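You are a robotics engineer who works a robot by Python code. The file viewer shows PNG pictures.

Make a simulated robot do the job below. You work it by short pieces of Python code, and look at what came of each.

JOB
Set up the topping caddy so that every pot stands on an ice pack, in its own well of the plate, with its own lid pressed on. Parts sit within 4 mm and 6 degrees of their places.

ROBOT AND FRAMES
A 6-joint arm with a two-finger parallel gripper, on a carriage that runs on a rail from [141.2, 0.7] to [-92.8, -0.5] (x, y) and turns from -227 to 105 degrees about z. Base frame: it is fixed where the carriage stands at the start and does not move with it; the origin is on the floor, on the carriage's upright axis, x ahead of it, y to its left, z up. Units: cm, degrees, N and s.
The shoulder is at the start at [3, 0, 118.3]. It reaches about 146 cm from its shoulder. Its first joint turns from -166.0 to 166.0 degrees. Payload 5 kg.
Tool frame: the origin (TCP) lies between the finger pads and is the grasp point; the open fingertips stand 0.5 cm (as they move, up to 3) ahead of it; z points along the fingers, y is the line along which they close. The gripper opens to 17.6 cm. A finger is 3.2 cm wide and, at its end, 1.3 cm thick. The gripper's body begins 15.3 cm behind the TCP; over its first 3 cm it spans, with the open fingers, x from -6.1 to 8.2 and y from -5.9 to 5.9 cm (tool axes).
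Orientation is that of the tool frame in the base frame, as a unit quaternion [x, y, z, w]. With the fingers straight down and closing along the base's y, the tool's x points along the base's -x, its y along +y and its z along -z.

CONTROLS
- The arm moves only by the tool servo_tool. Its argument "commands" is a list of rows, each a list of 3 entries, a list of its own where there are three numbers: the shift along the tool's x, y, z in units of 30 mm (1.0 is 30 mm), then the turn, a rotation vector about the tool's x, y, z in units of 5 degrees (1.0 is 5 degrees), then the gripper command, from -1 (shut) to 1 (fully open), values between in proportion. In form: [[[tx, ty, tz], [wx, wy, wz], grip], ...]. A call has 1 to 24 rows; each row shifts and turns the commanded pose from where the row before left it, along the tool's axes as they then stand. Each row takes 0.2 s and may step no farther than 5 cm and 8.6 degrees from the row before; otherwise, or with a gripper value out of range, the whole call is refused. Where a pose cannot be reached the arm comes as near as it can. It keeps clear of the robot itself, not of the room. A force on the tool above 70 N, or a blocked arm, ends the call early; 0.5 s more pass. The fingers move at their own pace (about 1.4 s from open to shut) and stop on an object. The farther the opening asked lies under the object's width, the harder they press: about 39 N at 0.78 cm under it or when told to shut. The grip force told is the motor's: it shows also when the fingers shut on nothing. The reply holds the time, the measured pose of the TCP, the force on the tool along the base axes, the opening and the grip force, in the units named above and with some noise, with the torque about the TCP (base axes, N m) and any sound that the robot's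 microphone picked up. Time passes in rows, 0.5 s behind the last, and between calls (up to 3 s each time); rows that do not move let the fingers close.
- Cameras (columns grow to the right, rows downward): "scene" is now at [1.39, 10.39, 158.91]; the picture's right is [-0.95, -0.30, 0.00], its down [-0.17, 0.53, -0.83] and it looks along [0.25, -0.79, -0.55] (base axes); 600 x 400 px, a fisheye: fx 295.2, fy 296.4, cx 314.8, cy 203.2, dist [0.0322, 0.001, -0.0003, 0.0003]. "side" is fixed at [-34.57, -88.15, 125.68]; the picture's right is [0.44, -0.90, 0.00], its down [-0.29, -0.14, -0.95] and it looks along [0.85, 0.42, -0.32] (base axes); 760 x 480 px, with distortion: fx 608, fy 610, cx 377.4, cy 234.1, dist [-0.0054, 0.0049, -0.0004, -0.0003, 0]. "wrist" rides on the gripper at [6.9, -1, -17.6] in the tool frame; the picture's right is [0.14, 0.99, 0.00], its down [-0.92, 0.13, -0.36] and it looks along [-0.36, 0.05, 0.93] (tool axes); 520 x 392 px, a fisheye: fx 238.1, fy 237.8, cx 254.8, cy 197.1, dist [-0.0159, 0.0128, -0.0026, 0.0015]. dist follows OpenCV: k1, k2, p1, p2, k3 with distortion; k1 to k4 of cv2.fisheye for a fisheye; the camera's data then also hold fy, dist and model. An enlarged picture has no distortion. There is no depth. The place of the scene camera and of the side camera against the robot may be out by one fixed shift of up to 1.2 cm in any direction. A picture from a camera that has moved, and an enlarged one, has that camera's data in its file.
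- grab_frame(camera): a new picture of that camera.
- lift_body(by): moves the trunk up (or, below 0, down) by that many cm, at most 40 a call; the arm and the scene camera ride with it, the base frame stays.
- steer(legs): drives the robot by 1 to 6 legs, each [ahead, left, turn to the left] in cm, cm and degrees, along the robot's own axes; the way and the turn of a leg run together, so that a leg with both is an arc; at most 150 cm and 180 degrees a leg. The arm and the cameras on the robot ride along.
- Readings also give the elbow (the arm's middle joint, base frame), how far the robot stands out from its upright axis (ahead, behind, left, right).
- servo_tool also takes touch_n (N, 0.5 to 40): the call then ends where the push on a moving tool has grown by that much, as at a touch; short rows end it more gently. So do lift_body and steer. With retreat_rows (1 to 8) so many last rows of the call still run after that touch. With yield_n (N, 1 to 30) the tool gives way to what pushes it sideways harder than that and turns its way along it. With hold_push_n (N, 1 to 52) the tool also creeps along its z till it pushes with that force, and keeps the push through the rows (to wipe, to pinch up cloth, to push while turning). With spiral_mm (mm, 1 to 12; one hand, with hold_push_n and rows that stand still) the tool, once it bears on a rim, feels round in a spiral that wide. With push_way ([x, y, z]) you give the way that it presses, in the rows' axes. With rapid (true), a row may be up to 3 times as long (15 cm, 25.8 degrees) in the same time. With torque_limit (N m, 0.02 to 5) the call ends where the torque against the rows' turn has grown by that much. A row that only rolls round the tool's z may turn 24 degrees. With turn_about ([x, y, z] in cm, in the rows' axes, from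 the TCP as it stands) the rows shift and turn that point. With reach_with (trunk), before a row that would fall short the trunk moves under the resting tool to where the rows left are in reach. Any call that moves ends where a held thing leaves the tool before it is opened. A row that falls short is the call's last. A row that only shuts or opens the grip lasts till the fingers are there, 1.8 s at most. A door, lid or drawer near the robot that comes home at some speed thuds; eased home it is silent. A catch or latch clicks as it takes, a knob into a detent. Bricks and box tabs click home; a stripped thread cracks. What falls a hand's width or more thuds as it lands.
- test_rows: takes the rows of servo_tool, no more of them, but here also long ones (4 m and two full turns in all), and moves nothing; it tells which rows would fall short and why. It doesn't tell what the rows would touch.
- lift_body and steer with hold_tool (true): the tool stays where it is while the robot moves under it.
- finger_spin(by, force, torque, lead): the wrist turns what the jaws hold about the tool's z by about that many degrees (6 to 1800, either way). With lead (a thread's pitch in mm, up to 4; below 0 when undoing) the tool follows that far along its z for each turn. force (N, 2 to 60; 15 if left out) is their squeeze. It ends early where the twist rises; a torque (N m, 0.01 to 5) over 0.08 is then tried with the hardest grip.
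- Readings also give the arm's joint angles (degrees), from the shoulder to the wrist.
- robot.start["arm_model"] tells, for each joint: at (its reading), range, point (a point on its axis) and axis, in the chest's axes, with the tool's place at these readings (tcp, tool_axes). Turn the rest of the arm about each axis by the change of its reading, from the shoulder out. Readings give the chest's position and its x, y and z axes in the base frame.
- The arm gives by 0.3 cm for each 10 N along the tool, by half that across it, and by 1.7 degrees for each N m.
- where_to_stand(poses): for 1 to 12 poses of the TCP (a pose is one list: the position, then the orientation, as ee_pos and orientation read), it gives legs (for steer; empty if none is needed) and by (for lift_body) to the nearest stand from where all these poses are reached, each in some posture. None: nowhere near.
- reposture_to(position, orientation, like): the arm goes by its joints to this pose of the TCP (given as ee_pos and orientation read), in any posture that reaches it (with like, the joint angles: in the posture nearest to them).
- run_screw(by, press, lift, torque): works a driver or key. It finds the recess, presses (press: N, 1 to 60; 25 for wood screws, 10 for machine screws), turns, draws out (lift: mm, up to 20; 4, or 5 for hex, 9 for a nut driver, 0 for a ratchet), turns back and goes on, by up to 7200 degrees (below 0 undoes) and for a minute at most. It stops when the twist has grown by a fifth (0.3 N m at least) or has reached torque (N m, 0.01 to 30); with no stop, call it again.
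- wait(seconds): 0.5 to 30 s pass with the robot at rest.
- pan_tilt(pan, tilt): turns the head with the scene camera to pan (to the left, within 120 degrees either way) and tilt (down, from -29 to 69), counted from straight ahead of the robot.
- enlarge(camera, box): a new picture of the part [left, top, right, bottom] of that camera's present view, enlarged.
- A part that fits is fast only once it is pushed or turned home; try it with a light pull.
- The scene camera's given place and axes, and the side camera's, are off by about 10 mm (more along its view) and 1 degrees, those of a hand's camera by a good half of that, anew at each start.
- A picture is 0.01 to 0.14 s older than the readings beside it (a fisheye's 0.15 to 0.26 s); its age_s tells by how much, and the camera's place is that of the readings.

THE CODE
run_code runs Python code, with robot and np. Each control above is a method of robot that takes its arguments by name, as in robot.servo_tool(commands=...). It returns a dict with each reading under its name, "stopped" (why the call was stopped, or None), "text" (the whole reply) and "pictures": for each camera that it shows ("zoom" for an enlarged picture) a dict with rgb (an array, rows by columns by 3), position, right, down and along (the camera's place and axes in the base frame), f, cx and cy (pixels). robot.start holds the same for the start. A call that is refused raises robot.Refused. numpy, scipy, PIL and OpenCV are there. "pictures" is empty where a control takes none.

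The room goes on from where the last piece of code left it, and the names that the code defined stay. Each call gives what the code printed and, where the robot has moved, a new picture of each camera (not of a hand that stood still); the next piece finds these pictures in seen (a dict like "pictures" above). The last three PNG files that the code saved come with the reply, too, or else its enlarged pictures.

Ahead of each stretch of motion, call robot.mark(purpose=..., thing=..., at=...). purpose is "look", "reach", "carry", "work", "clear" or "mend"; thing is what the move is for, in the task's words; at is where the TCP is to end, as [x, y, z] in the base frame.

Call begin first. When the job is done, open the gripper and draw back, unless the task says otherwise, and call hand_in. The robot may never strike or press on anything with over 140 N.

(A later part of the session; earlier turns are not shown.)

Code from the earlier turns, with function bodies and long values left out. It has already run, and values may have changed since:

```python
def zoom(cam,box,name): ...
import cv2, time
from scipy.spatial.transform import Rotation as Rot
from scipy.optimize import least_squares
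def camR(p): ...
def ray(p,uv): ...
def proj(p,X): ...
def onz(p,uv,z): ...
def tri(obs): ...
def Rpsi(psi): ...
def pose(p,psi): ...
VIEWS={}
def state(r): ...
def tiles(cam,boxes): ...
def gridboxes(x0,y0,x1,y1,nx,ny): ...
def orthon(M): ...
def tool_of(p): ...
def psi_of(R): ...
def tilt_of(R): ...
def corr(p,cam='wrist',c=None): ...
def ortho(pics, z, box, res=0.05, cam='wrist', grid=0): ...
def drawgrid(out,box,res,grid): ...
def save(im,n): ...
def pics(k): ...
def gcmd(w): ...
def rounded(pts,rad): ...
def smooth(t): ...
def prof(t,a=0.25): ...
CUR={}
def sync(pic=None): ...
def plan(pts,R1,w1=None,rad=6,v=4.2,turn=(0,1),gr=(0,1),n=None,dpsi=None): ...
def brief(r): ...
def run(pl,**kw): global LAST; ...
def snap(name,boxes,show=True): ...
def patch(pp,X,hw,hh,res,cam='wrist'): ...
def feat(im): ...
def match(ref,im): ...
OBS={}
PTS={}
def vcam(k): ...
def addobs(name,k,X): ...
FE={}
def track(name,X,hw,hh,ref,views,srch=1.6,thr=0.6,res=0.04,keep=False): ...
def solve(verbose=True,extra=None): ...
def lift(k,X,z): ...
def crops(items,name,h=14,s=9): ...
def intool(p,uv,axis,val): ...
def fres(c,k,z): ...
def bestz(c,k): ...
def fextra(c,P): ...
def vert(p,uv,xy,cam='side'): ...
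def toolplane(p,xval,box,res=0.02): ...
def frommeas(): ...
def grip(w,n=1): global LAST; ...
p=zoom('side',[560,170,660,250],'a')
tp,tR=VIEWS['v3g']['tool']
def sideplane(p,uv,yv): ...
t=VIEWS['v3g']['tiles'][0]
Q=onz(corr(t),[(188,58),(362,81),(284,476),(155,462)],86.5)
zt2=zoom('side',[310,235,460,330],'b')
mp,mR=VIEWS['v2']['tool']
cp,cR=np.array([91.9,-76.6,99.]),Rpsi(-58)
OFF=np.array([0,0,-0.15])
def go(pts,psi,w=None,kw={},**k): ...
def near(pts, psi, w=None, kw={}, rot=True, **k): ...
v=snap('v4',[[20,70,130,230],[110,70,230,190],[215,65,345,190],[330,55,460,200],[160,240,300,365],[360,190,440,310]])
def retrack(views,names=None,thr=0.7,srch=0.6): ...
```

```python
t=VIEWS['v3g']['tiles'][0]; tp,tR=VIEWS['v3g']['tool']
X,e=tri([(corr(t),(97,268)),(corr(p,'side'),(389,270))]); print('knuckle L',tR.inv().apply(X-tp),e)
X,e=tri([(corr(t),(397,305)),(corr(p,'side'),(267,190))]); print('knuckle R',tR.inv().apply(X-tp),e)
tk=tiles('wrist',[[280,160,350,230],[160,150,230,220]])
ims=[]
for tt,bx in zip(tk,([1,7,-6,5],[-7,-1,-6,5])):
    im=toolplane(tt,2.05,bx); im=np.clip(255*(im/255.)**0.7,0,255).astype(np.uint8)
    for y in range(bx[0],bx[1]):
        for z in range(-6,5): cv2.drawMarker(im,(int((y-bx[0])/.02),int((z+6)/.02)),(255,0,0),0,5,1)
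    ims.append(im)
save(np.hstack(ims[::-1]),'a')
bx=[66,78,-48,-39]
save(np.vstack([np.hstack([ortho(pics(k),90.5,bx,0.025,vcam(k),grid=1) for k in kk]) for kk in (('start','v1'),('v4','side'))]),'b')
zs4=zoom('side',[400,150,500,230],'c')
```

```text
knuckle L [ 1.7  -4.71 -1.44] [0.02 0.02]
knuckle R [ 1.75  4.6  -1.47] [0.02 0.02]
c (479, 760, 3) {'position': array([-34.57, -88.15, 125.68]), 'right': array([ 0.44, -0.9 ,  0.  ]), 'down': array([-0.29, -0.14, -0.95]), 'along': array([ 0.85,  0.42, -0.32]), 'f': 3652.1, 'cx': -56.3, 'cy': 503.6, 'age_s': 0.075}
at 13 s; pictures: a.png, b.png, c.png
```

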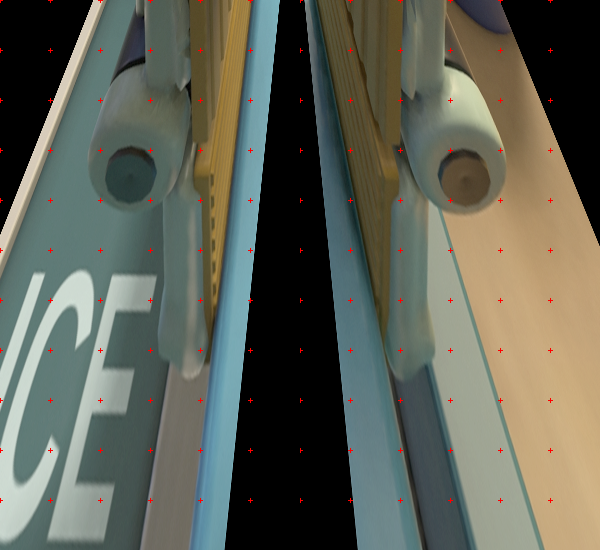

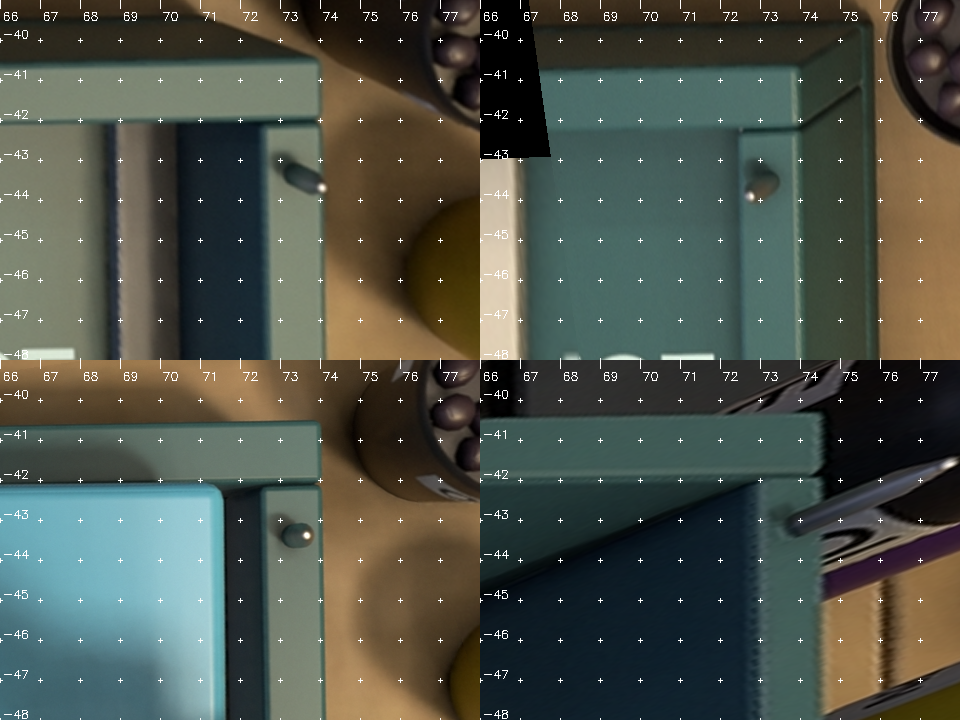

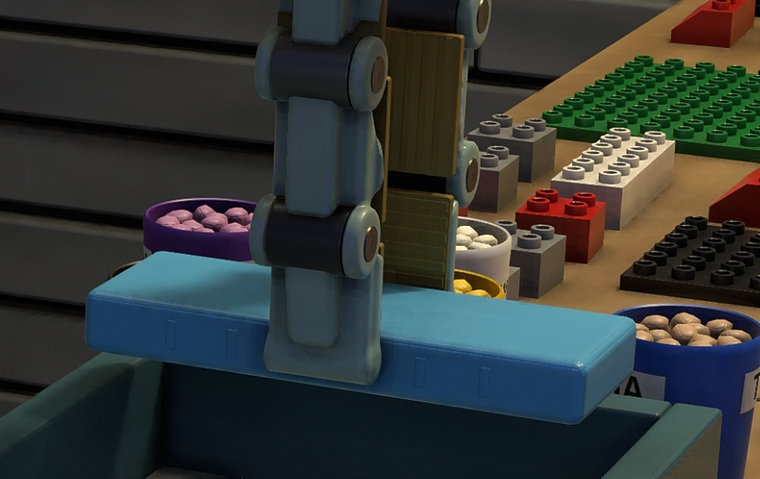

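```python
print(corr(VIEWS['v4']['wrist'])['position'])
tp,tR=VIEWS['v4']['tool']
Q=np.array([lift('v4',[x,y,85.75],tp[2]-2.15) for x,y in ((64.15,-41.85),(72.5,-41.7),(72.65,-64.55),(64.35,-64.7))]); print(Q,Q.mean(0),tR.inv().apply(Q.mean(0)-tp))
for x,y in ((68,-42.1),(68,-62.0),(73.75,-50)): print(lift('v4',[x,y,85.75],90.5))
Rl=Rot.from_euler('y',-4,degrees=True)*Rpsi(-89.3); print(Rl.as_matrix()[:,2])
tgt=np.array([67.76,-50.53,85.95])-Rl.apply([0.05,0,3.96]); print(tgt)
robot.mark(purpose='carry',thing='ice pack',at=tgt.tolist())
OFF=np.zeros(3)
r=near([tgt+[0,0,3.5],tgt+[0,0,-0.3]],Rl,v=0.9,rad=1,turn=(0,0.45),kw=dict(touch_n=4))
```

```text
[ 67.28 -43.99 112.98]
[[ 65.1  -42.5   94.01]
 [ 70.92 -42.39  94.01]
 [ 71.02 -58.31  94.01]
 [ 65.24 -58.42  94.01]] [ 68.07 -50.41  94.01] [ 0.11 -0.02  2.15]
[ 67.87 -42.43  90.5 ]
[ 67.87 -58.86  90.5 ]
[ 72.62 -48.95  90.5 ]
[ 0.07  0.   -1.  ]
[ 67.48 -50.58  89.9 ]
t 15.7 pos [67.57, -50.46, 90.92] F [-0.1, 0.3, -1.2] M [0.03, 0.01, 0.0] w 5.82 gf 39.0 J [70.8, 34.3, 0.0, 134.4, 19.5, 10.7, -0.1] stopped stopped in row 8: the force on the tool changed by as much as was asked; the commanded pose now lies on the row's line, as far along as the tool got
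  >> ["joints allow a turn about the tool's z of: [170.0, -170.0]", "stopped in row 8: the force on the tool changed by as much as was asked; the commanded pose now lies on the row's line, as far along as the tool got"]
  cmd [ 67.49 -50.59  89.59] -89.24 meas [ 67.62 -50.52  91.16] -89.35 [ 3.79 -0.03] rows 10
at 16 s; pictures: scene, wrist, side
```

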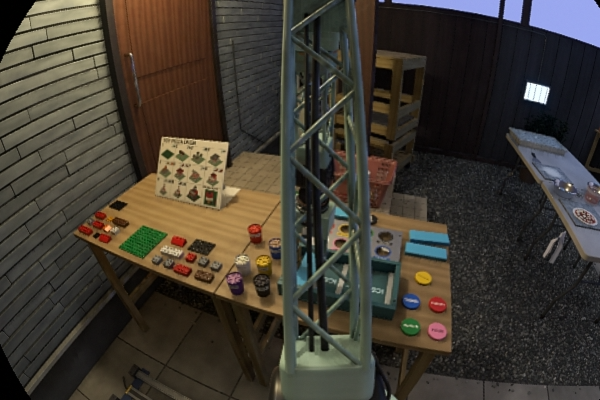

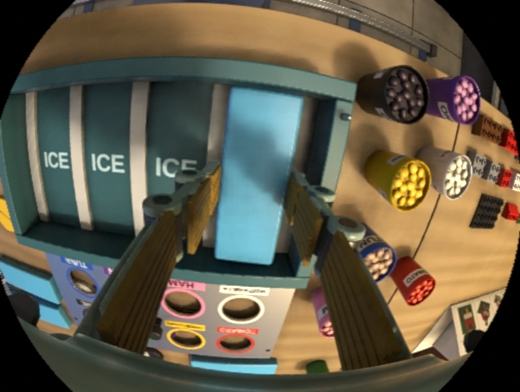

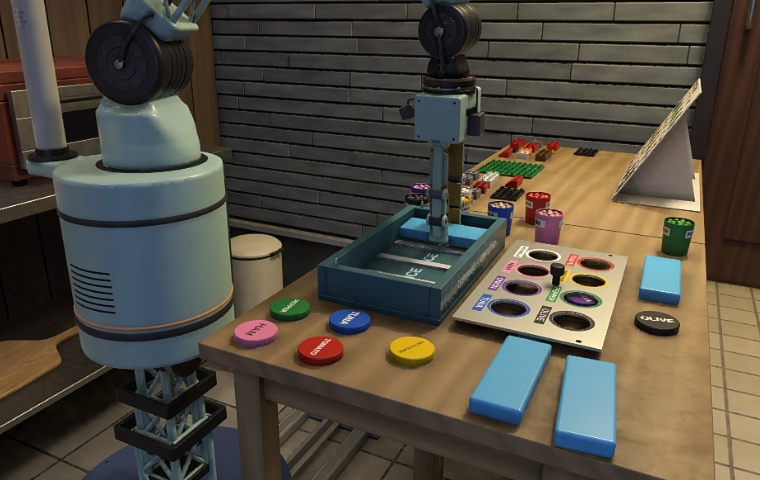

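```python
v=snap('v5',[[270,140,370,260],[190,55,365,170],[30,70,210,200],[190,215,320,300]])
save(np.hstack([v['tiles'][0]['rgb'],v['tiles'][3]['rgb']]),'a')
save(ortho(pics('v5'),90.5,[56,78,-63,-39],0.03,grid=1),'b')
p5=zoom('side',[400,180,510,260],'c')
```

```text
c (479, 760, 3) {'position': array([-34.57, -88.15, 125.68]), 'right': array([ 0.44, -0.9 ,  0.  ]), 'down': array([-0.29, -0.14, -0.95]), 'along': array([ 0.85,  0.42, -0.32]), 'f': 3648.3, 'cx': -86.0, 'cy': 323.7, 'age_s': 0.071}
at 16 s; pictures: a.png, b.png, c.png
```

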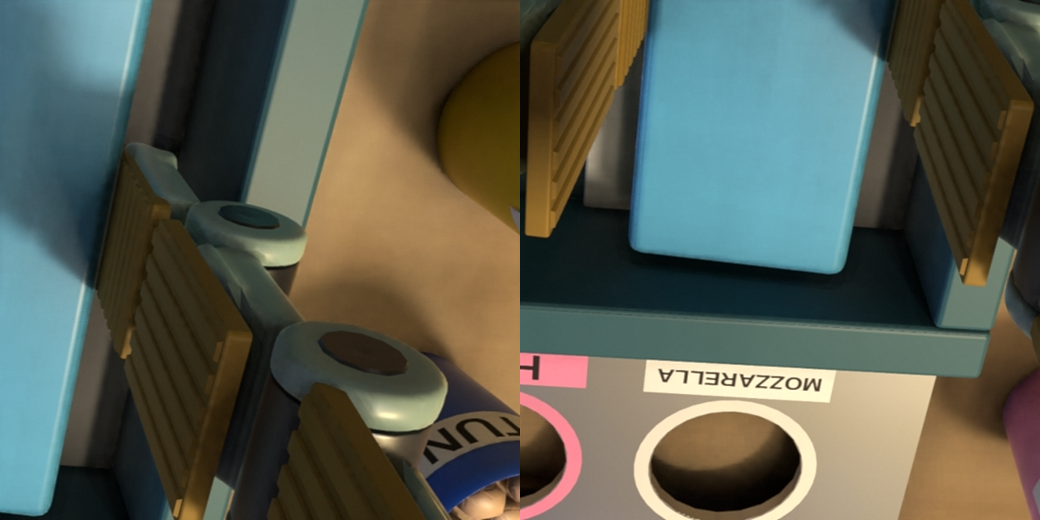

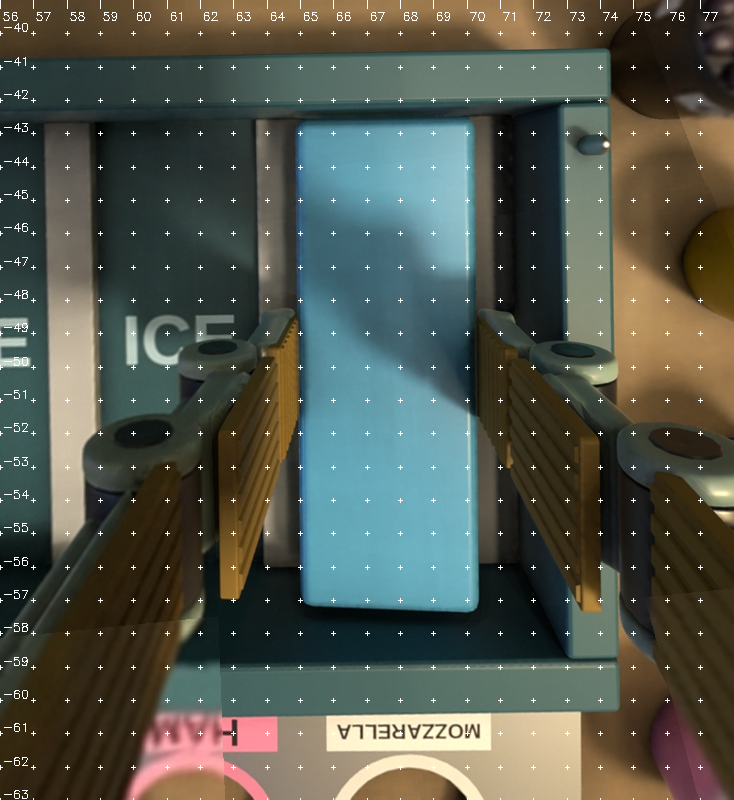

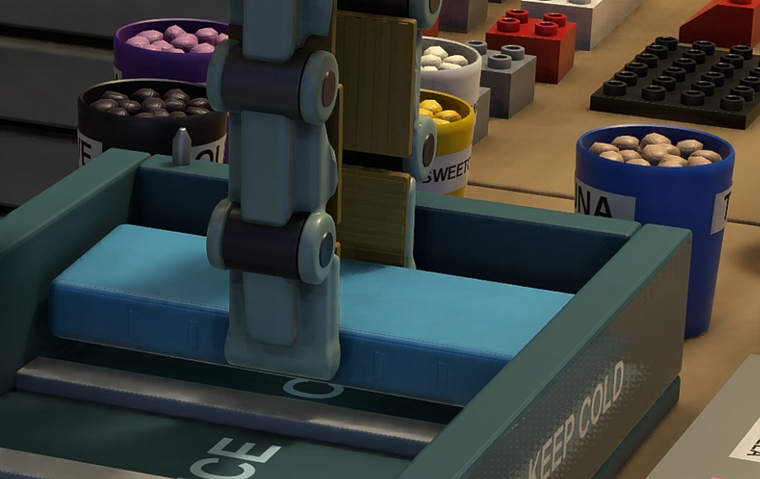

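```python
VIEWS['side4']=dict(wrist=zs4,tiles=[]); 
def shift(pa,pb,X,hw,hh,cama='wrist',camb='wrist',res=0.02,srch=0.7):
    d,s=match(patch(pa,X,hw,hh,res,cama),patch(pb,X,hw+srch,hh+srch,res,camb))
    return (None if d is None else np.array([d[0],-d[1]])*res),round(float(s),2)
print('moz',shift(pics('v4'),pics('v5'),PTS['tMoz'],3,1))
for n in('ice1','ice2'): print(n,shift(pics('v4'),pics('v5'),PTS[n],2.3,1.2))
print('olive pot',shift(pics('v4'),pics('v5'),[78.5,-40.2,90.6],1.8,1.8))
pa=robot.enlarge(camera='side',box=[400,150,500,230])['pictures']['zoom']
pb=robot.enlarge(camera='side',box=[310,235,460,330])['pictures']['zoom']
def imshift(a,b,u0,v0,u1,v1,m=10):
    d,s=match(a['rgb'][v0:v1,u0:u1],b['rgb'][v0-m:v1+m,u0-m:u1+m]); return d,s
print('tray far corner',imshift(zs4,pa,640,400,740,465),'tray near',imshift(zt2,pb,30,100,170,200),imshift(zt2,pb,580,230,700,460),'lid',imshift(zt2,pb,130,380,280,460))
save(np.vstack([zs4['rgb'][300:],pa['rgb'][300:]]),'a')
```

```text
moz (array([0.2 , 0.07]), 0.79)
ice1 (array([0.23, 0.05]), 0.86)
ice2 (array([0.2 , 0.06]), 0.97)
olive pot (array([0.26, 0.08]), 0.63)
tray far corner (array([-0.17,  0.03]), np.float32(0.9736105)) tray near (array([0.  , 0.02]), np.float32(0.98850906)) (array([-0.03,  0.05]), np.float32(0.9828092)) lid (array([0., 0.]), np.float32(0.9942283))
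at 16 s; pictures: a.png
```

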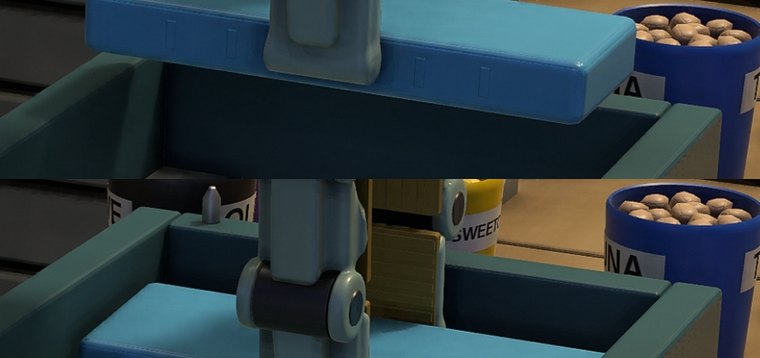

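```python
r=robot.wait(seconds=0.5); LAST=r; brief(r)
v=snap('v5b',[[190,55,365,170],[30,70,210,200],[190,215,320,300],[350,55,450,150]]); print(v['tool'][0],psi_of(v['tool'][1]),tilt_of(v['tool'][1]))
print('moz',shift(pics('v4'),pics('v5b'),PTS['tMoz'],3,1))
for n in('ice1','ice2'): print(n,shift(pics('v4'),pics('v5b'),PTS[n],2.3,1.2))
print('olive pot',shift(pics('v4'),pics('v5b'),[78.5,-40.2,90.6],1.8,1.8))
print('pin',shift(pics('v4'),pics('v5b'),[73.3,-42,90.5],1.2,1.6))
p5b=robot.enlarge(camera='side',box=[400,180,510,260])['pictures']['zoom']
print(imshift(p5,p5b,215,200,340,370))
save(p5b['rgb'],'a')
```

```text
t 16.2 pos [67.57, -50.48, 90.96] F [0.4, 0.1, -1.2] M [-0.01, -0.04, 0.02] w 5.82 gf 38.6 J [71.1, 34.3, 0.0, 134.5, 22.2, 10.7, -3.1] stopped None
  >> ['mean force: [0.01, 0.42, -1.72]']
[ 67.62 -50.52  91.08] -89.36102486421336 [ 4.32 -0.04]
moz (array([0.21, 0.06]), 0.78)
ice1 (array([0.41, 0.11]), 0.84)
ice2 (array([0.28, 0.1 ]), 0.96)
olive pot (array([0.29, 0.08]), 0.57)
pin (array([0.26, 0.06]), 0.81)
(array([-0.37, -0.14]), np.float32(0.9465388))
at 16 s; pictures: scene, wrist, side, a.png
```

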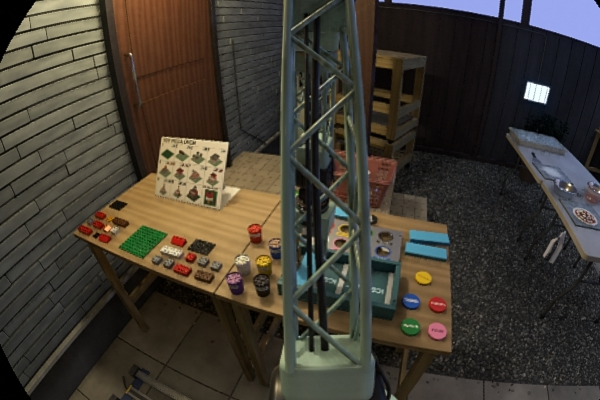

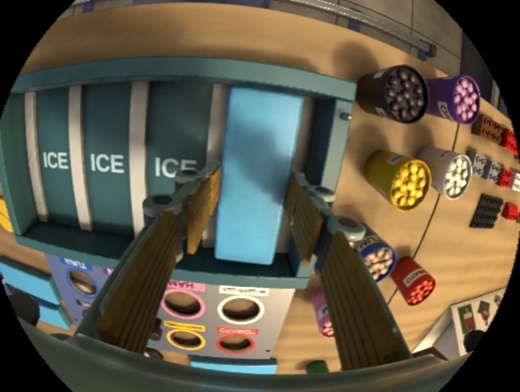

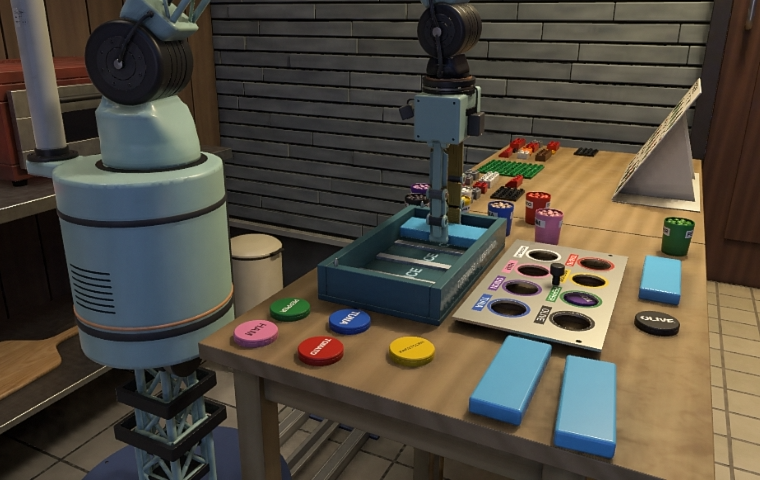

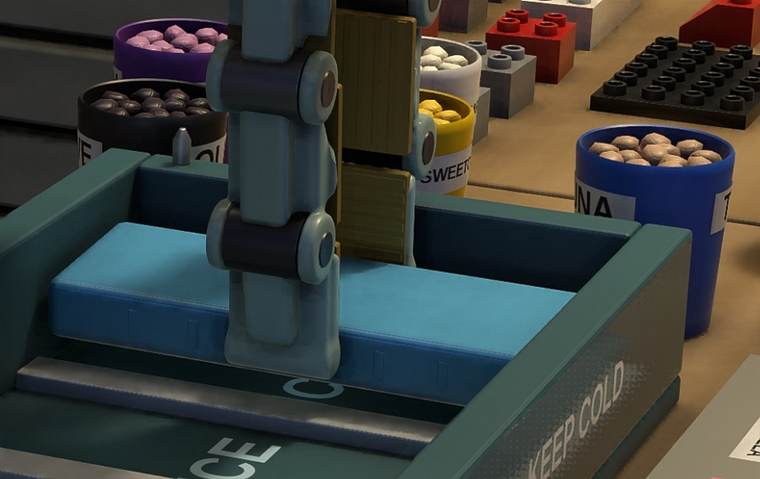

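```python
a,b=VIEWS['v5']['wrist']['rgb'],VIEWS['v5b']['wrist']['rgb']
for bx in ((40,140,130,180),(360,70,470,200),(160,290,270,350),(230,90,300,130)):
    print(bx,imshift(VIEWS['v5']['wrist'],VIEWS['v5b']['wrist'],*bx,m=4))
for n,X in dict(pSw4=[85.2,-48.7],pMo4=[94.1,-46.2],pOn4=[92,-36.2],pOl4=[81.5,-39.1]).items():
    print(n,track(n,lift('v4',X+[85.75],90.2),1.7,1.7,'v4',['v1','start','v5','v5b'],srch=1,thr=.5))
print('corner',track('cornP',[73.3,-41.6,90.5],1.1,1.3,'v4',['v1','start','v5','v5b'],srch=.8))
retrack(['v5','v5b'],thr=0.7)
PVS=[0.1,0.15]
solve(False,extra=fextra)
```

```text
(40, 140, 130, 180) (array([-0.93,  0.13]), np.float32(0.9240046))
(360, 70, 470, 200) (array([-0.11, -0.24]), np.float32(0.9749981))
(160, 290, 270, 350) (array([-0.28,  0.48]), np.float32(0.92076033))
(230, 90, 300, 130) (array([ 0.11, -0.05]), np.float32(0.83305645))
pSw4 ['start 0.81 (-0.02 0.03)', 'v5 0.73 (0.38 -0.01)', 'v5b 0.71 (0.44 -0.00)']
pMo4 ['start 0.82 (-0.15 -0.01)', 'v5 0.71 (0.49 0.02)', 'v5b 0.68 (0.68 0.03)']
pOn4 ['start 0.66 (-0.12 -0.16)', 'v5 0.67 (0.53 0.13)', 'v5b 0.65 (0.67 0.20)']
pOl4 ['start 0.57 (0.03 -0.05)', 'v5 0.73 (0.36 0.09)', 'v5b 0.69 (0.39 0.10)']
corner ['v1 0.84 (-0.07 -0.12)', 'start 0.91 (-0.02 0.07)', 'v5 0.90 (0.25 0.07)', 'v5b 0.89 (0.24 0.09)']
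tMoz ['v5 0.85 (0.13 -0.01)', 'v5b 0.87 (0.14 -0.02)']
hole2 ['v5 0.82 (-0.03 0.20)', 'v5b 0.84 (-0.00 0.09)']
ice1 ['v5 0.97 (0.18 -0.02)', 'v5b 0.97 (0.37 0.03)']
ice2 ['v5 0.98 (0.15 -0.03)', 'v5b 0.99 (0.24 0.01)']
ice3 ['v5 0.79 (0.16 -0.04)', 'v5b 0.79 (0.19 -0.01)']
pSw4 ['v5 0.73 (0.40 -0.03)', 'v5b 0.71 (0.46 -0.02)']
pMo4 ['v5 0.71 (0.51 0.00)']
pOl4 ['v5 0.73 (0.38 0.07)']
cornP ['v5 0.90 (0.25 0.05)', 'v5b 0.89 (0.24 0.07)']
wrist [ 0.16  0.12  0.72 -0.49 -0.22  0.07] sd [0.06 0.05 0.07 0.12 0.14 0.12]
side [-0.34  0.59  1.26  0.01 -0.53 -0.57] sd [0.42 0.54 0.37 0.31 0.23 0.26]
side 12 rms 0.011 max 0.018 tHam 
start 21 rms 0.009 max 0.021 cornP [-0.04  0.   -0.02 -0.06 -0.05  0.06]
v1 12 rms 0.015 max 0.031 hole2 [ 0.01  0.01  0.02 -0.    0.03  0.04]
v2 6 rms 0.009 max 0.012 tMoz [-0.01  0.01 -0.03  0.01 -0.03  0.  ]
v3 2 rms 0.008 max 0.009 tTom [ 0.01  0.01 -0.02  0.01 -0.01  0.  ]
v4 17 rms 0.017 max 0.048 hole2 [0.07 0.   0.02 0.1  0.1  0.04]
v5 10 rms 0.012 max 0.024 hole2 [-0.1  -0.05  0.01 -0.1   0.04 -0.04]
v5b 10 rms 0.015 max 0.033 hole2 [-0.    0.01  0.01  0.01 -0.25 -0.13]
at 16 s; pictures: none, as the robot has not moved
```

```python
CUR['p'][2]=91.05
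robot.mark(purpose='carry',thing='ice pack',at=[67.55,-50.6,89.9])
r=run(plan([CUR['p']+[0.03,-0.05,-1.45]],CUR['R'],n=5),touch_n=6)
```

```text
t 17.5 pos [67.57, -50.44, 90.39] F [0.5, 0.3, -1.0] M [0.0, 0.05, 0.01] w 5.82 gf 38.4 J [71.1, 34.8, 0.0, 134.6, 23.4, 10.1, -4.4] stopped stopped in row 4: the force on the tool changed by as much as was asked; the commanded pose now lies on the row's line, as far along as the tool got
  >> ["joints allow a turn about the tool's z of: [180.0, -170.0]", "stopped in row 4: the force on the tool changed by as much as was asked; the commanded pose now lies on the row's line, as far along as the tool got"]
  cmd [ 67.52 -50.64  89.6 ] -89.24 meas [ 67.58 -50.42  90.52] -89.22 [4.25 0.1 ] rows 5
at 18 s; pictures: scene, wrist, side
```

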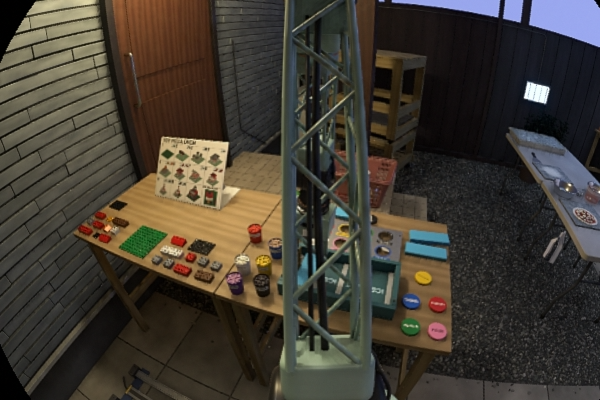

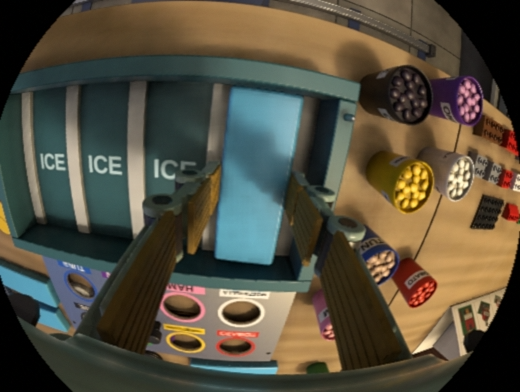

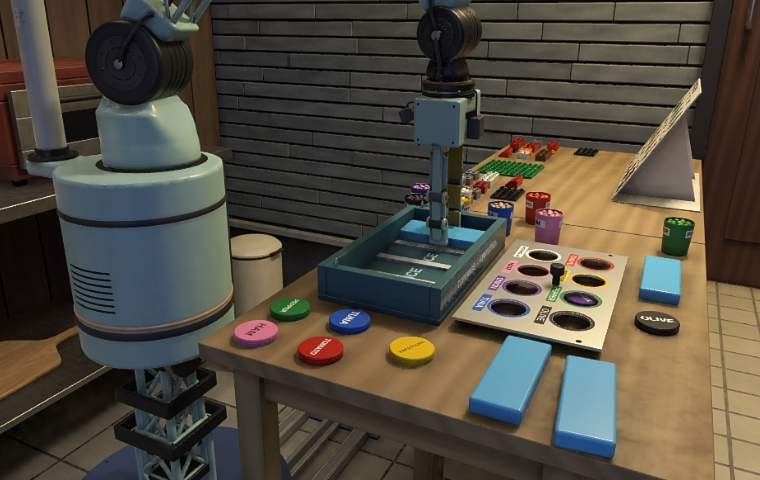

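```python
def reftemplate(n):
    F=FE[n]; q=corr(VIEWS[F['ref']]['wrist'],vcam(F['ref'])); d=camR(q)@OBS[n][F['ref']]
    return q['position']+d*(PTS[n][2]-q['position'][2])/d[2]
def locate(k,names,thr=0.7,srch=0.8,res=0.03,prior=(0.12,0.2)):
    # correct the pose of view k from mapped features; all its pictures are updated
    v=VIEWS[k]; q0=corr(v['wrist']); D=[];P=[];used=[]
    for n in names:
        F=FE[n]; X=reftemplate(n)
        im=patch(pics(k),X,F['hw']+srch,F['hh']+srch,res)
        if (im.sum(2)==0).mean()>0.1: continue
        d,s=match(patch(pics(F['ref']),X,F['hw'],F['hh'],res),im)
        if d is None or s<thr: continue
        e=camR(q0).T@(X+[d[0]*res,-d[1]*res,0]-q0['position']); D.append(e/np.linalg.norm(e)); P.append(PTS[n]); used.append(n)
    D=np.array(D);P=np.array(P); tp,tR=tool_of(v['wrist'])
    def moved(p,x):
        Rm=Rot.from_rotvec(np.radians(x[3:])); q=dict(p); q['position']=tp+x[:3]+Rm.apply(p['position']-tp)
        for a in('right','down','along'): q[a]=Rm.apply(p[a])
        return q
    def f(x,det=False):
        q=moved(q0,x); d=(P-q['position'])@camR(q); L=np.linalg.norm(d,axis=1)[:,None]; e=d/L-D
        if det: return np.linalg.norm(e*L,axis=1)
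        return np.r_[(e/(0.0004+0.015/L)).ravel(),x[:3]/prior[0],x[3:]/prior[1]]
    if len(P)==0: print('no features'); return
    s=least_squares(f,np.zeros(6),loss='soft_l1'); x=s.x
    v['wrist']=moved(v['wrist'],x); v['tiles']=[moved(t,x) for t in v['tiles']]; v['tool']=tool_of(v['wrist'])
    print('locate',k,x,dict(zip(used,f(x,True).round(2).tolist())),'\n  true',v['tool'][0],'%.2f'%psi_of(v['tool'][1]),tilt_of(v['tool'][1]))
    return x
v=snap('v6',[[190,55,365,170],[30,70,210,200],[190,215,320,300],[350,55,470,220],[195,75,265,175],[195,205,265,285]])
locate('v6',['ice1','ice2','ice3','cornP','tMoz','hole2','pSw4','pMo4','pOl4'],thr=.62)
g=lambda im,ga=0.7: np.clip(255*(im/255.)**ga,0,255).astype(np.uint8)
save(g(np.hstack([v['tiles'][4]['rgb'],v['tiles'][5]['rgb']])),'a')
save(g(ortho(pics('v6'),86.35,[58,78,-63,-39],0.03,grid=1)),'b')
p6=robot.enlarge(camera='side',box=[395,205,485,265])['pictures']['zoom']; save(g(p6['rgb']),'c')
```

```text
locate v6 [-0.12 -0.1   0.04 -0.09 -0.04 -0.03] {'ice1': 0.0, 'ice2': 0.01, 'ice3': 0.0, 'cornP': 0.01, 'tMoz': 0.02, 'hole2': 0.02, 'pSw4': 0.0, 'pMo4': 0.01, 'pOl4': 0.02} 
  true [ 67.46 -50.52  90.57] -89.25 [4.3  0.01]
at 18 s; pictures: a.png, b.png, c.png
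```

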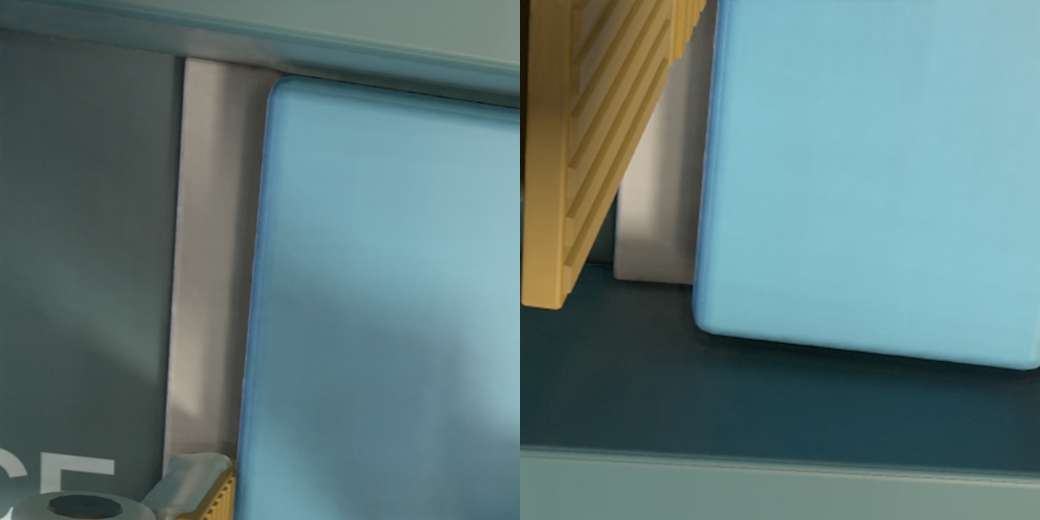

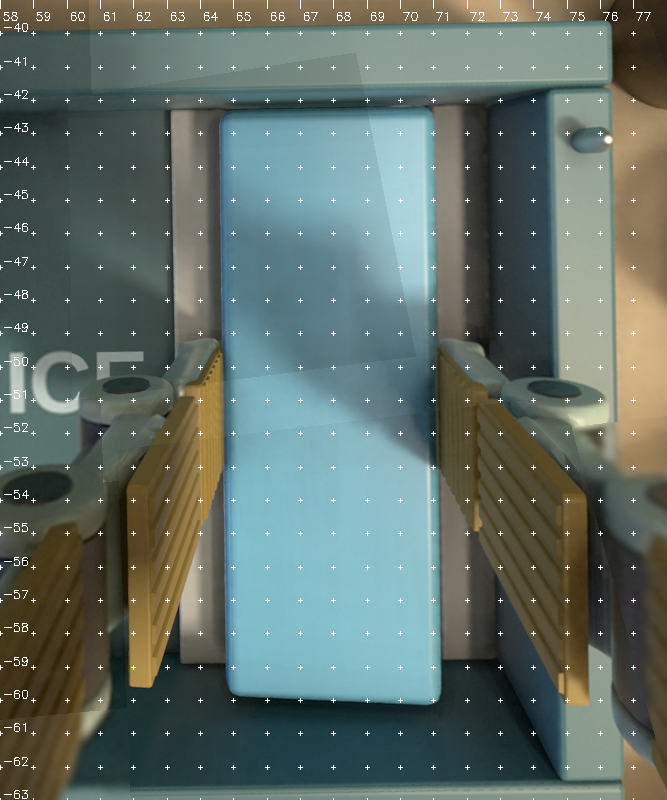

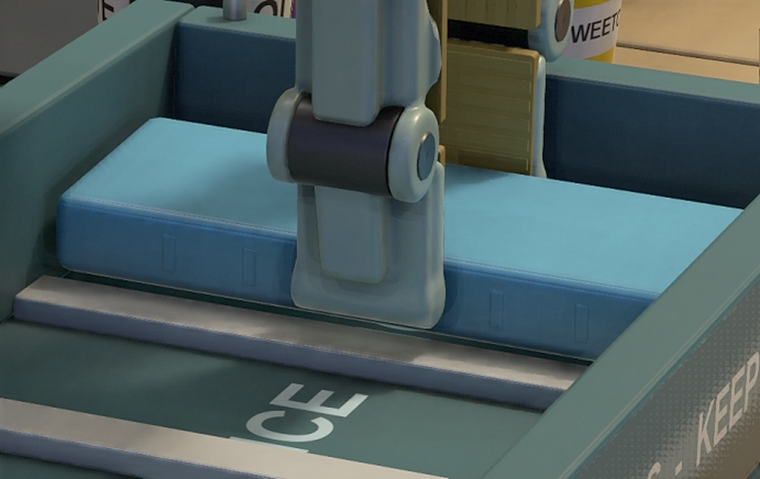

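```python
CUR['p']=np.array([67.51,-50.62,90.48])
robot.mark(purpose='carry',thing='ice pack',at=[67.6,-50.55,89.95])
r=run(plan([CUR['p']+[0.14,-0.03,0],CUR['p']+[0.14,-0.03,-0.58]],CUR['R'],n=4,rad=0.08))
p7=robot.enlarge(camera='side',box=[395,205,485,265])['pictures']['zoom']; save(g(p7['rgb']),'c')
```

```text
t 18.4 pos [67.57, -50.58, 90.37] F [-3.2, -0.8, 15.5] M [-0.1, 0.19, 0.03] w 5.82 gf 39.2 J [71.0, 34.9, 0.0, 134.7, 23.1, 9.6, -3.9] stopped None
  >> ["joints allow a turn about the tool's z of: [180.0, -170.0]"]
  cmd [ 67.65 -50.65  89.9 ] -89.24 meas [ 67.51 -50.61  90.52] -89.44 [ 4.15 -0.44] rows 4
at 18 s; pictures: scene, wrist, side, c.png
```

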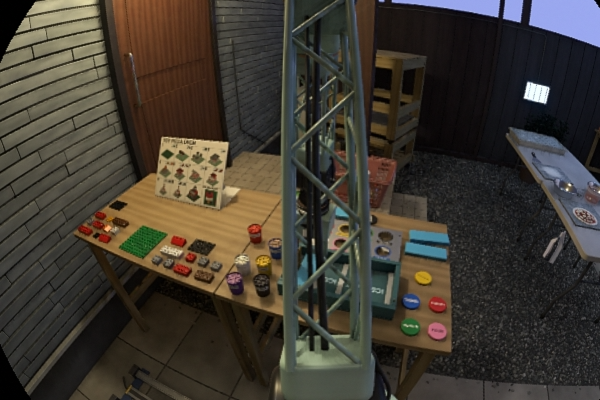

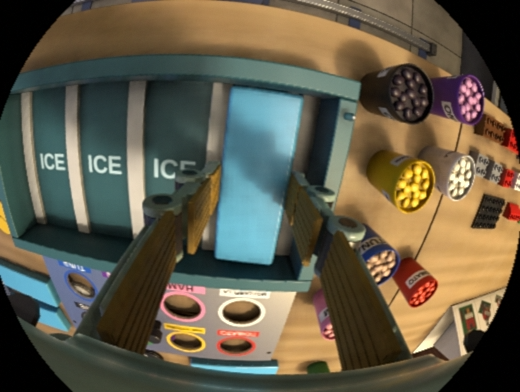

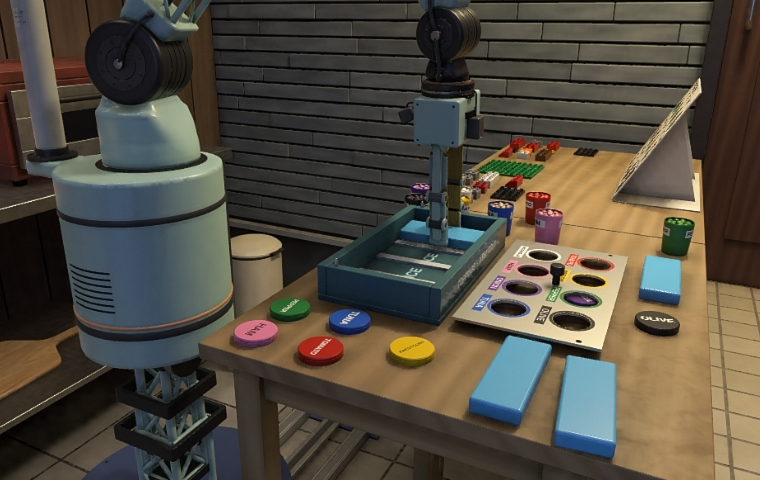

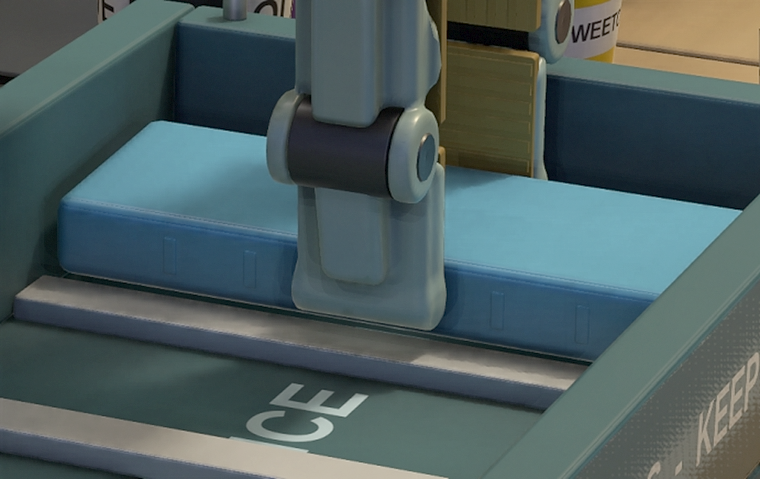

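```python
Rl=Rot.from_euler('y',-11,degrees=True)*Rpsi(-89.25)
robot.mark(purpose='carry',thing='ice pack',at=[67.27,-50.55,90.45])
r=run(plan([[67.5,-50.65,90.9],[67.35,-50.65,91.0],[67.35,-50.65,90.38]],Rl,n=12,rad=0.2,turn=(0.2,0.7)))
v=snap('v7',[[190,55,365,170],[30,70,210,200],[190,215,320,300],[350,55,470,220]])
locate('v7',['ice1','ice2','ice3','cornP','tMoz','hole2','pSw4','pMo4','pOl4'],thr=.62)
p7=robot.enlarge(camera='side',box=[395,205,485,265])['pictures']['zoom']; save(g(p7['rgb']),'c')
```

```text
t 21.3 pos [67.39, -50.48, 90.24] F [0.5, 0.4, -1.2] M [-0.07, 0.05, 0.0] w 5.82 gf 38.8 J [75.2, 35.2, 0.0, 136.1, 61.2, 12.1, -46.1] stopped None
  >> ["joints allow a turn about the tool's z of: [220.0, -130.0]"]
  cmd [ 67.35 -50.65  90.38] -89.26 meas [ 67.3  -50.45  90.27] -89.03 [10.81  0.01] rows 12
locate v7 [ 0.04 -0.13  0.05  0.02 -0.19 -0.04] {'ice1': 0.01, 'ice2': 0.0, 'ice3': 0.01, 'cornP': 0.01, 'tMoz': 0.01, 'hole2': 0.01, 'pMo4': 0.01} 
  true [ 67.34 -50.57  90.32] -89.07 [10.99  0.03]
at 21 s; pictures: scene, wrist, side, c.png
```

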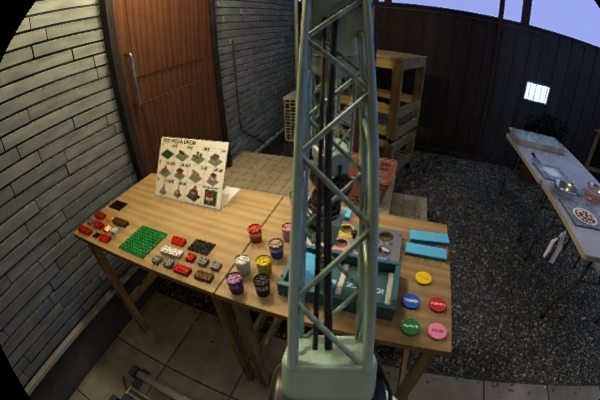

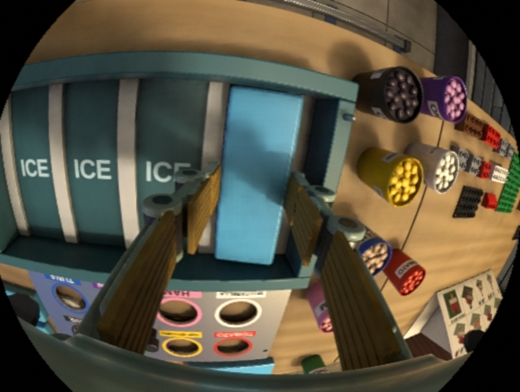

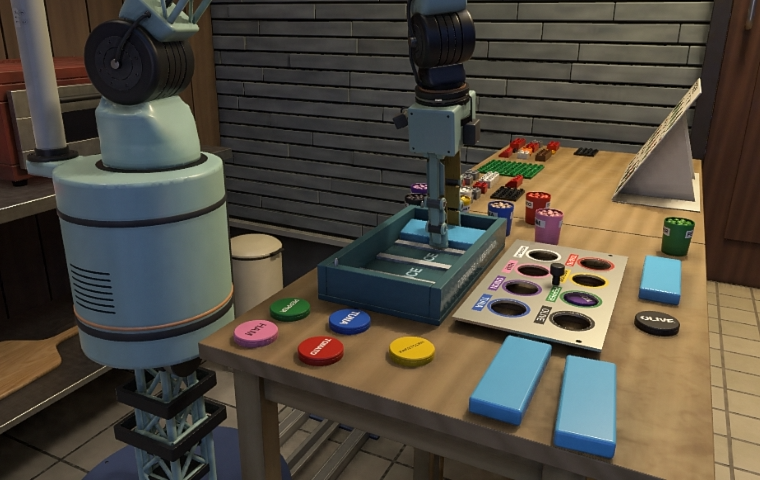

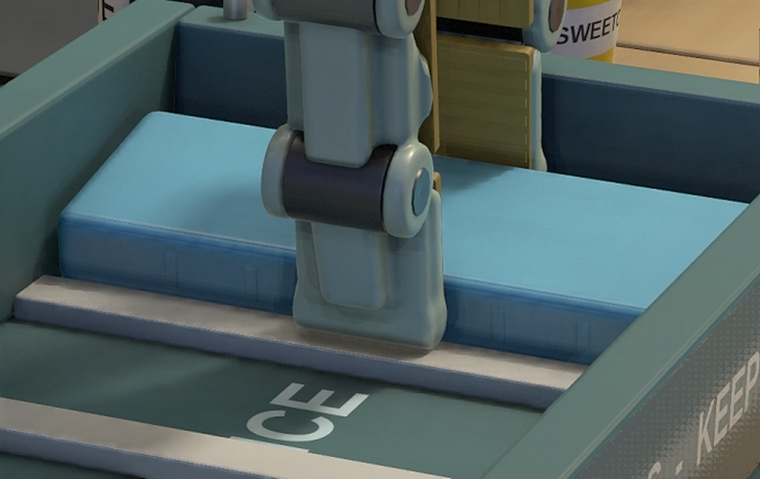

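```python
robot.mark(purpose='clear',thing='ice pack',at=[67.3,-50.55,90.35])
r=grip(6.25)
p7=robot.enlarge(camera='side',box=[395,205,485,265])['pictures']['zoom']; save(g(p7['rgb']),'c')
```

```text
t 21.8 pos [67.37, -50.49, 90.25] F [-1.0, 0.6, 0.0] M [0.01, 0.01, -0.01] w 6.21 gf 0.0 J [75.2, 35.2, 0.0, 136.1, 61.2, 12.1, -46.1] stopped None
  >> ['mean force: [-0.08, 0.26, -1.26]', "joints allow a turn about the tool's z of: [220.0, -130.0]"]
  meas [ 67.29 -50.46  90.28] -89.05 [10.8 -0. ]
at 22 s; pictures: scene, wrist, side, c.png
```

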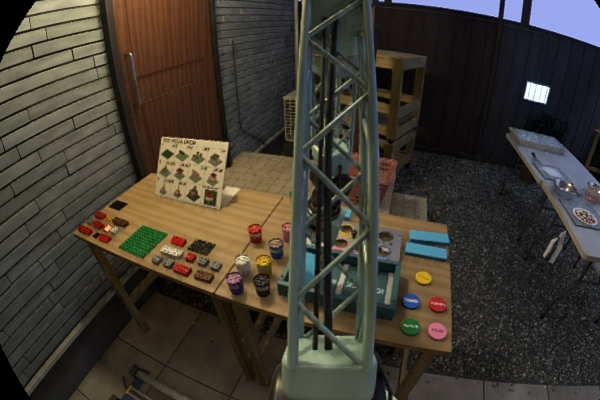

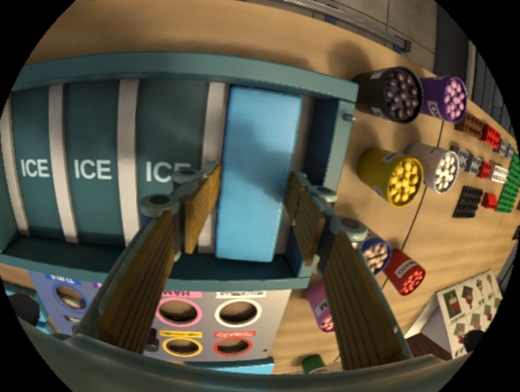

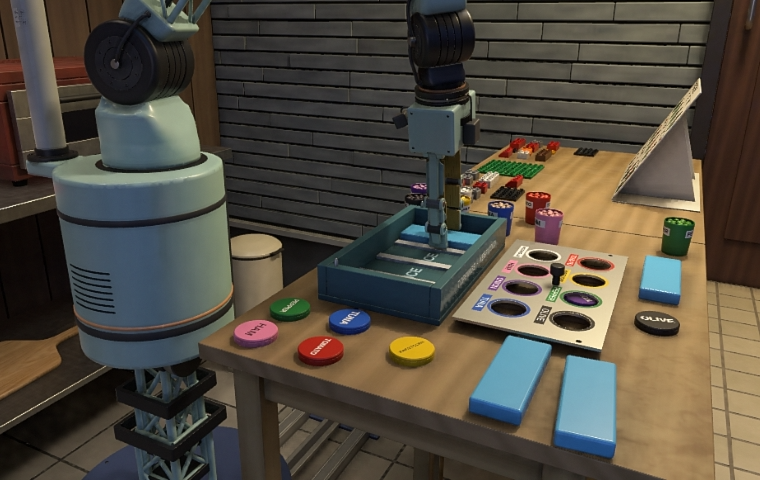

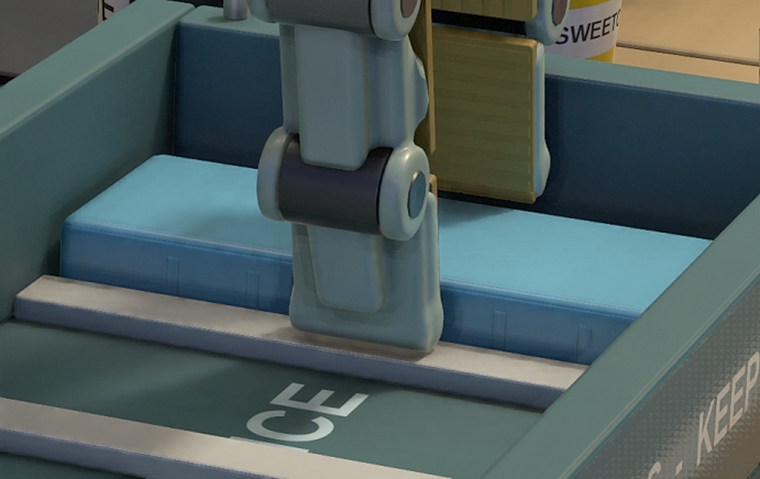

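```python
bx=[58,80,-93,-80]
save(np.vstack([ortho(pics(k),86.45,bx,0.03,grid=1) for k in('v2','v1')]),'a')
bx=[17,42,-89,-67]
save(ortho(pics('start'),86.45,bx,0.03,grid=1),'b')
save(ortho(pics('side'),86.45,bx,0.03,'side',grid=1),'c')
```

```text
at 22 s; pictures: a.png, b.png, c.png
```

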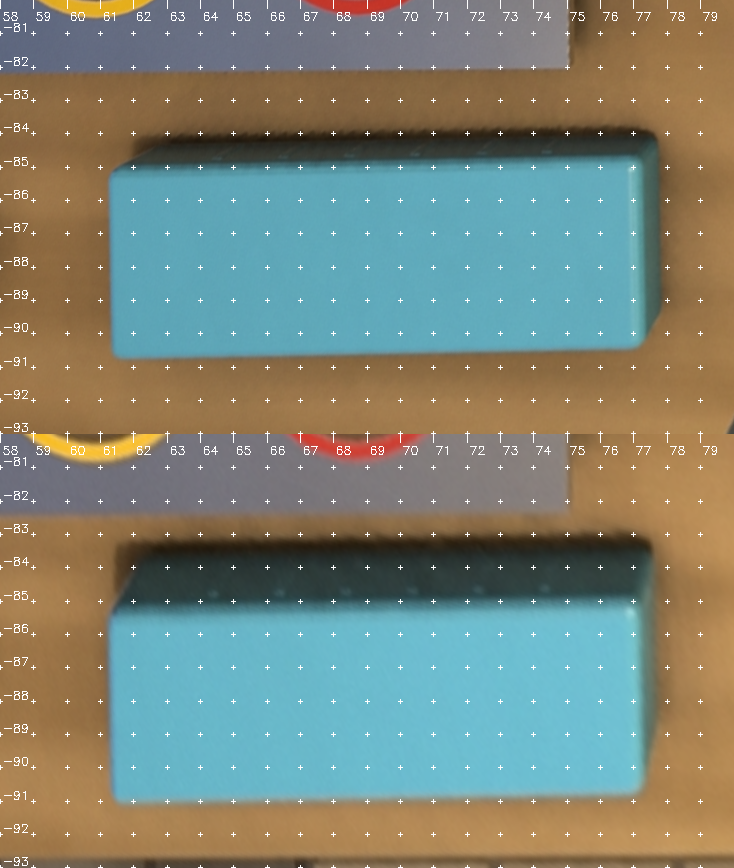

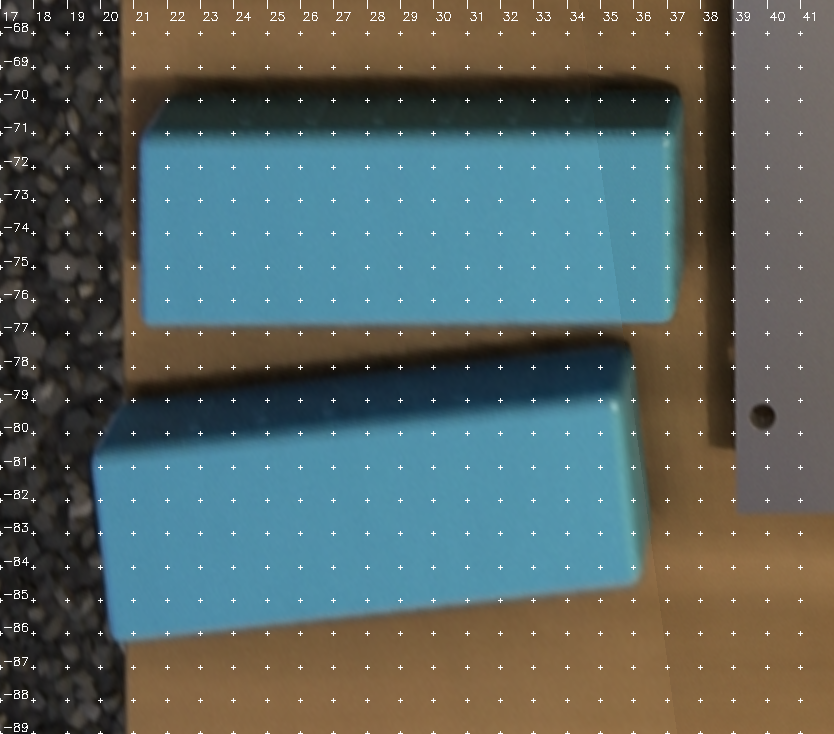

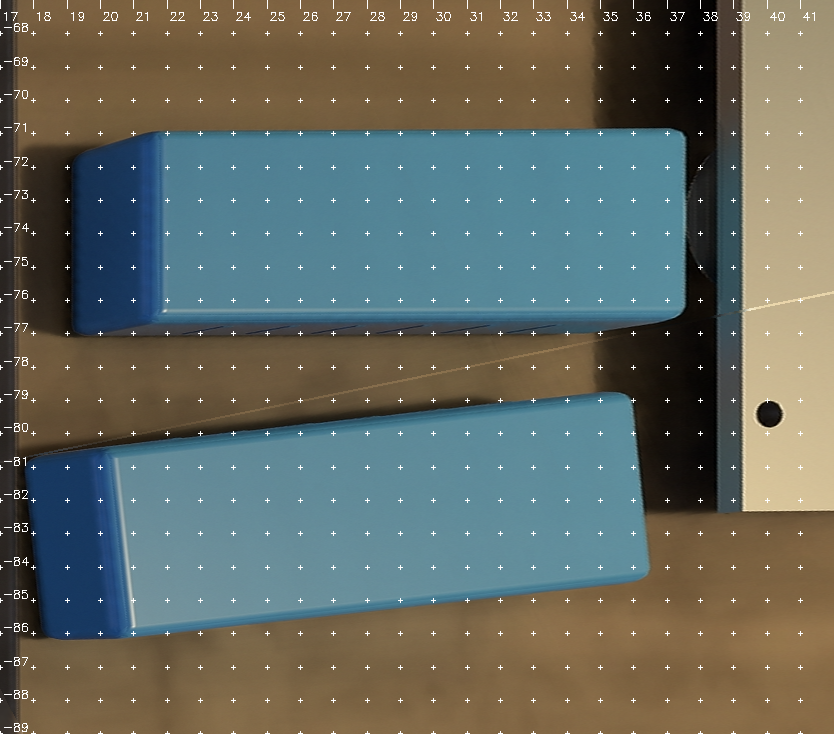

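```python
robot.mark(purpose='reach',thing='ice pack',at=[69.27,-87.8,88.75])
r=go([[65.6,-50.65,99.5],[69.27,-87.8,99.5],[69.27,-87.8,88.9]],-178.8,7.2,rad=5,v=4.0,turn=(0.2,0.8),gr=(0.25,0.5))
v=snap('v8',[[190,60,330,290],[20,40,200,220],[320,10,500,200],[330,170,480,330]])
save(ortho(pics('v8'),86.45,[45,95,-96,-60],0.05,grid=2),'a')
```

```text
t 26.7 pos [69.37, -87.69, 88.87] F [0.4, -0.3, -0.6] M [0.02, -0.02, -0.01] w 7.08 gf 0.1 J [76.4, 53.8, 0.0, 82.5, 0.1, 43.9, 102.7] stopped None
  >> ["joints allow a turn about the tool's z of: [70.0, -270.0]"]
  cmd [ 69.27 -87.8   88.9 ] -178.80 meas [ 69.29 -87.91  88.94] -178.70 [-0.06  0.24] rows 23
at 27 s; pictures: scene, wrist, side, a.png
```

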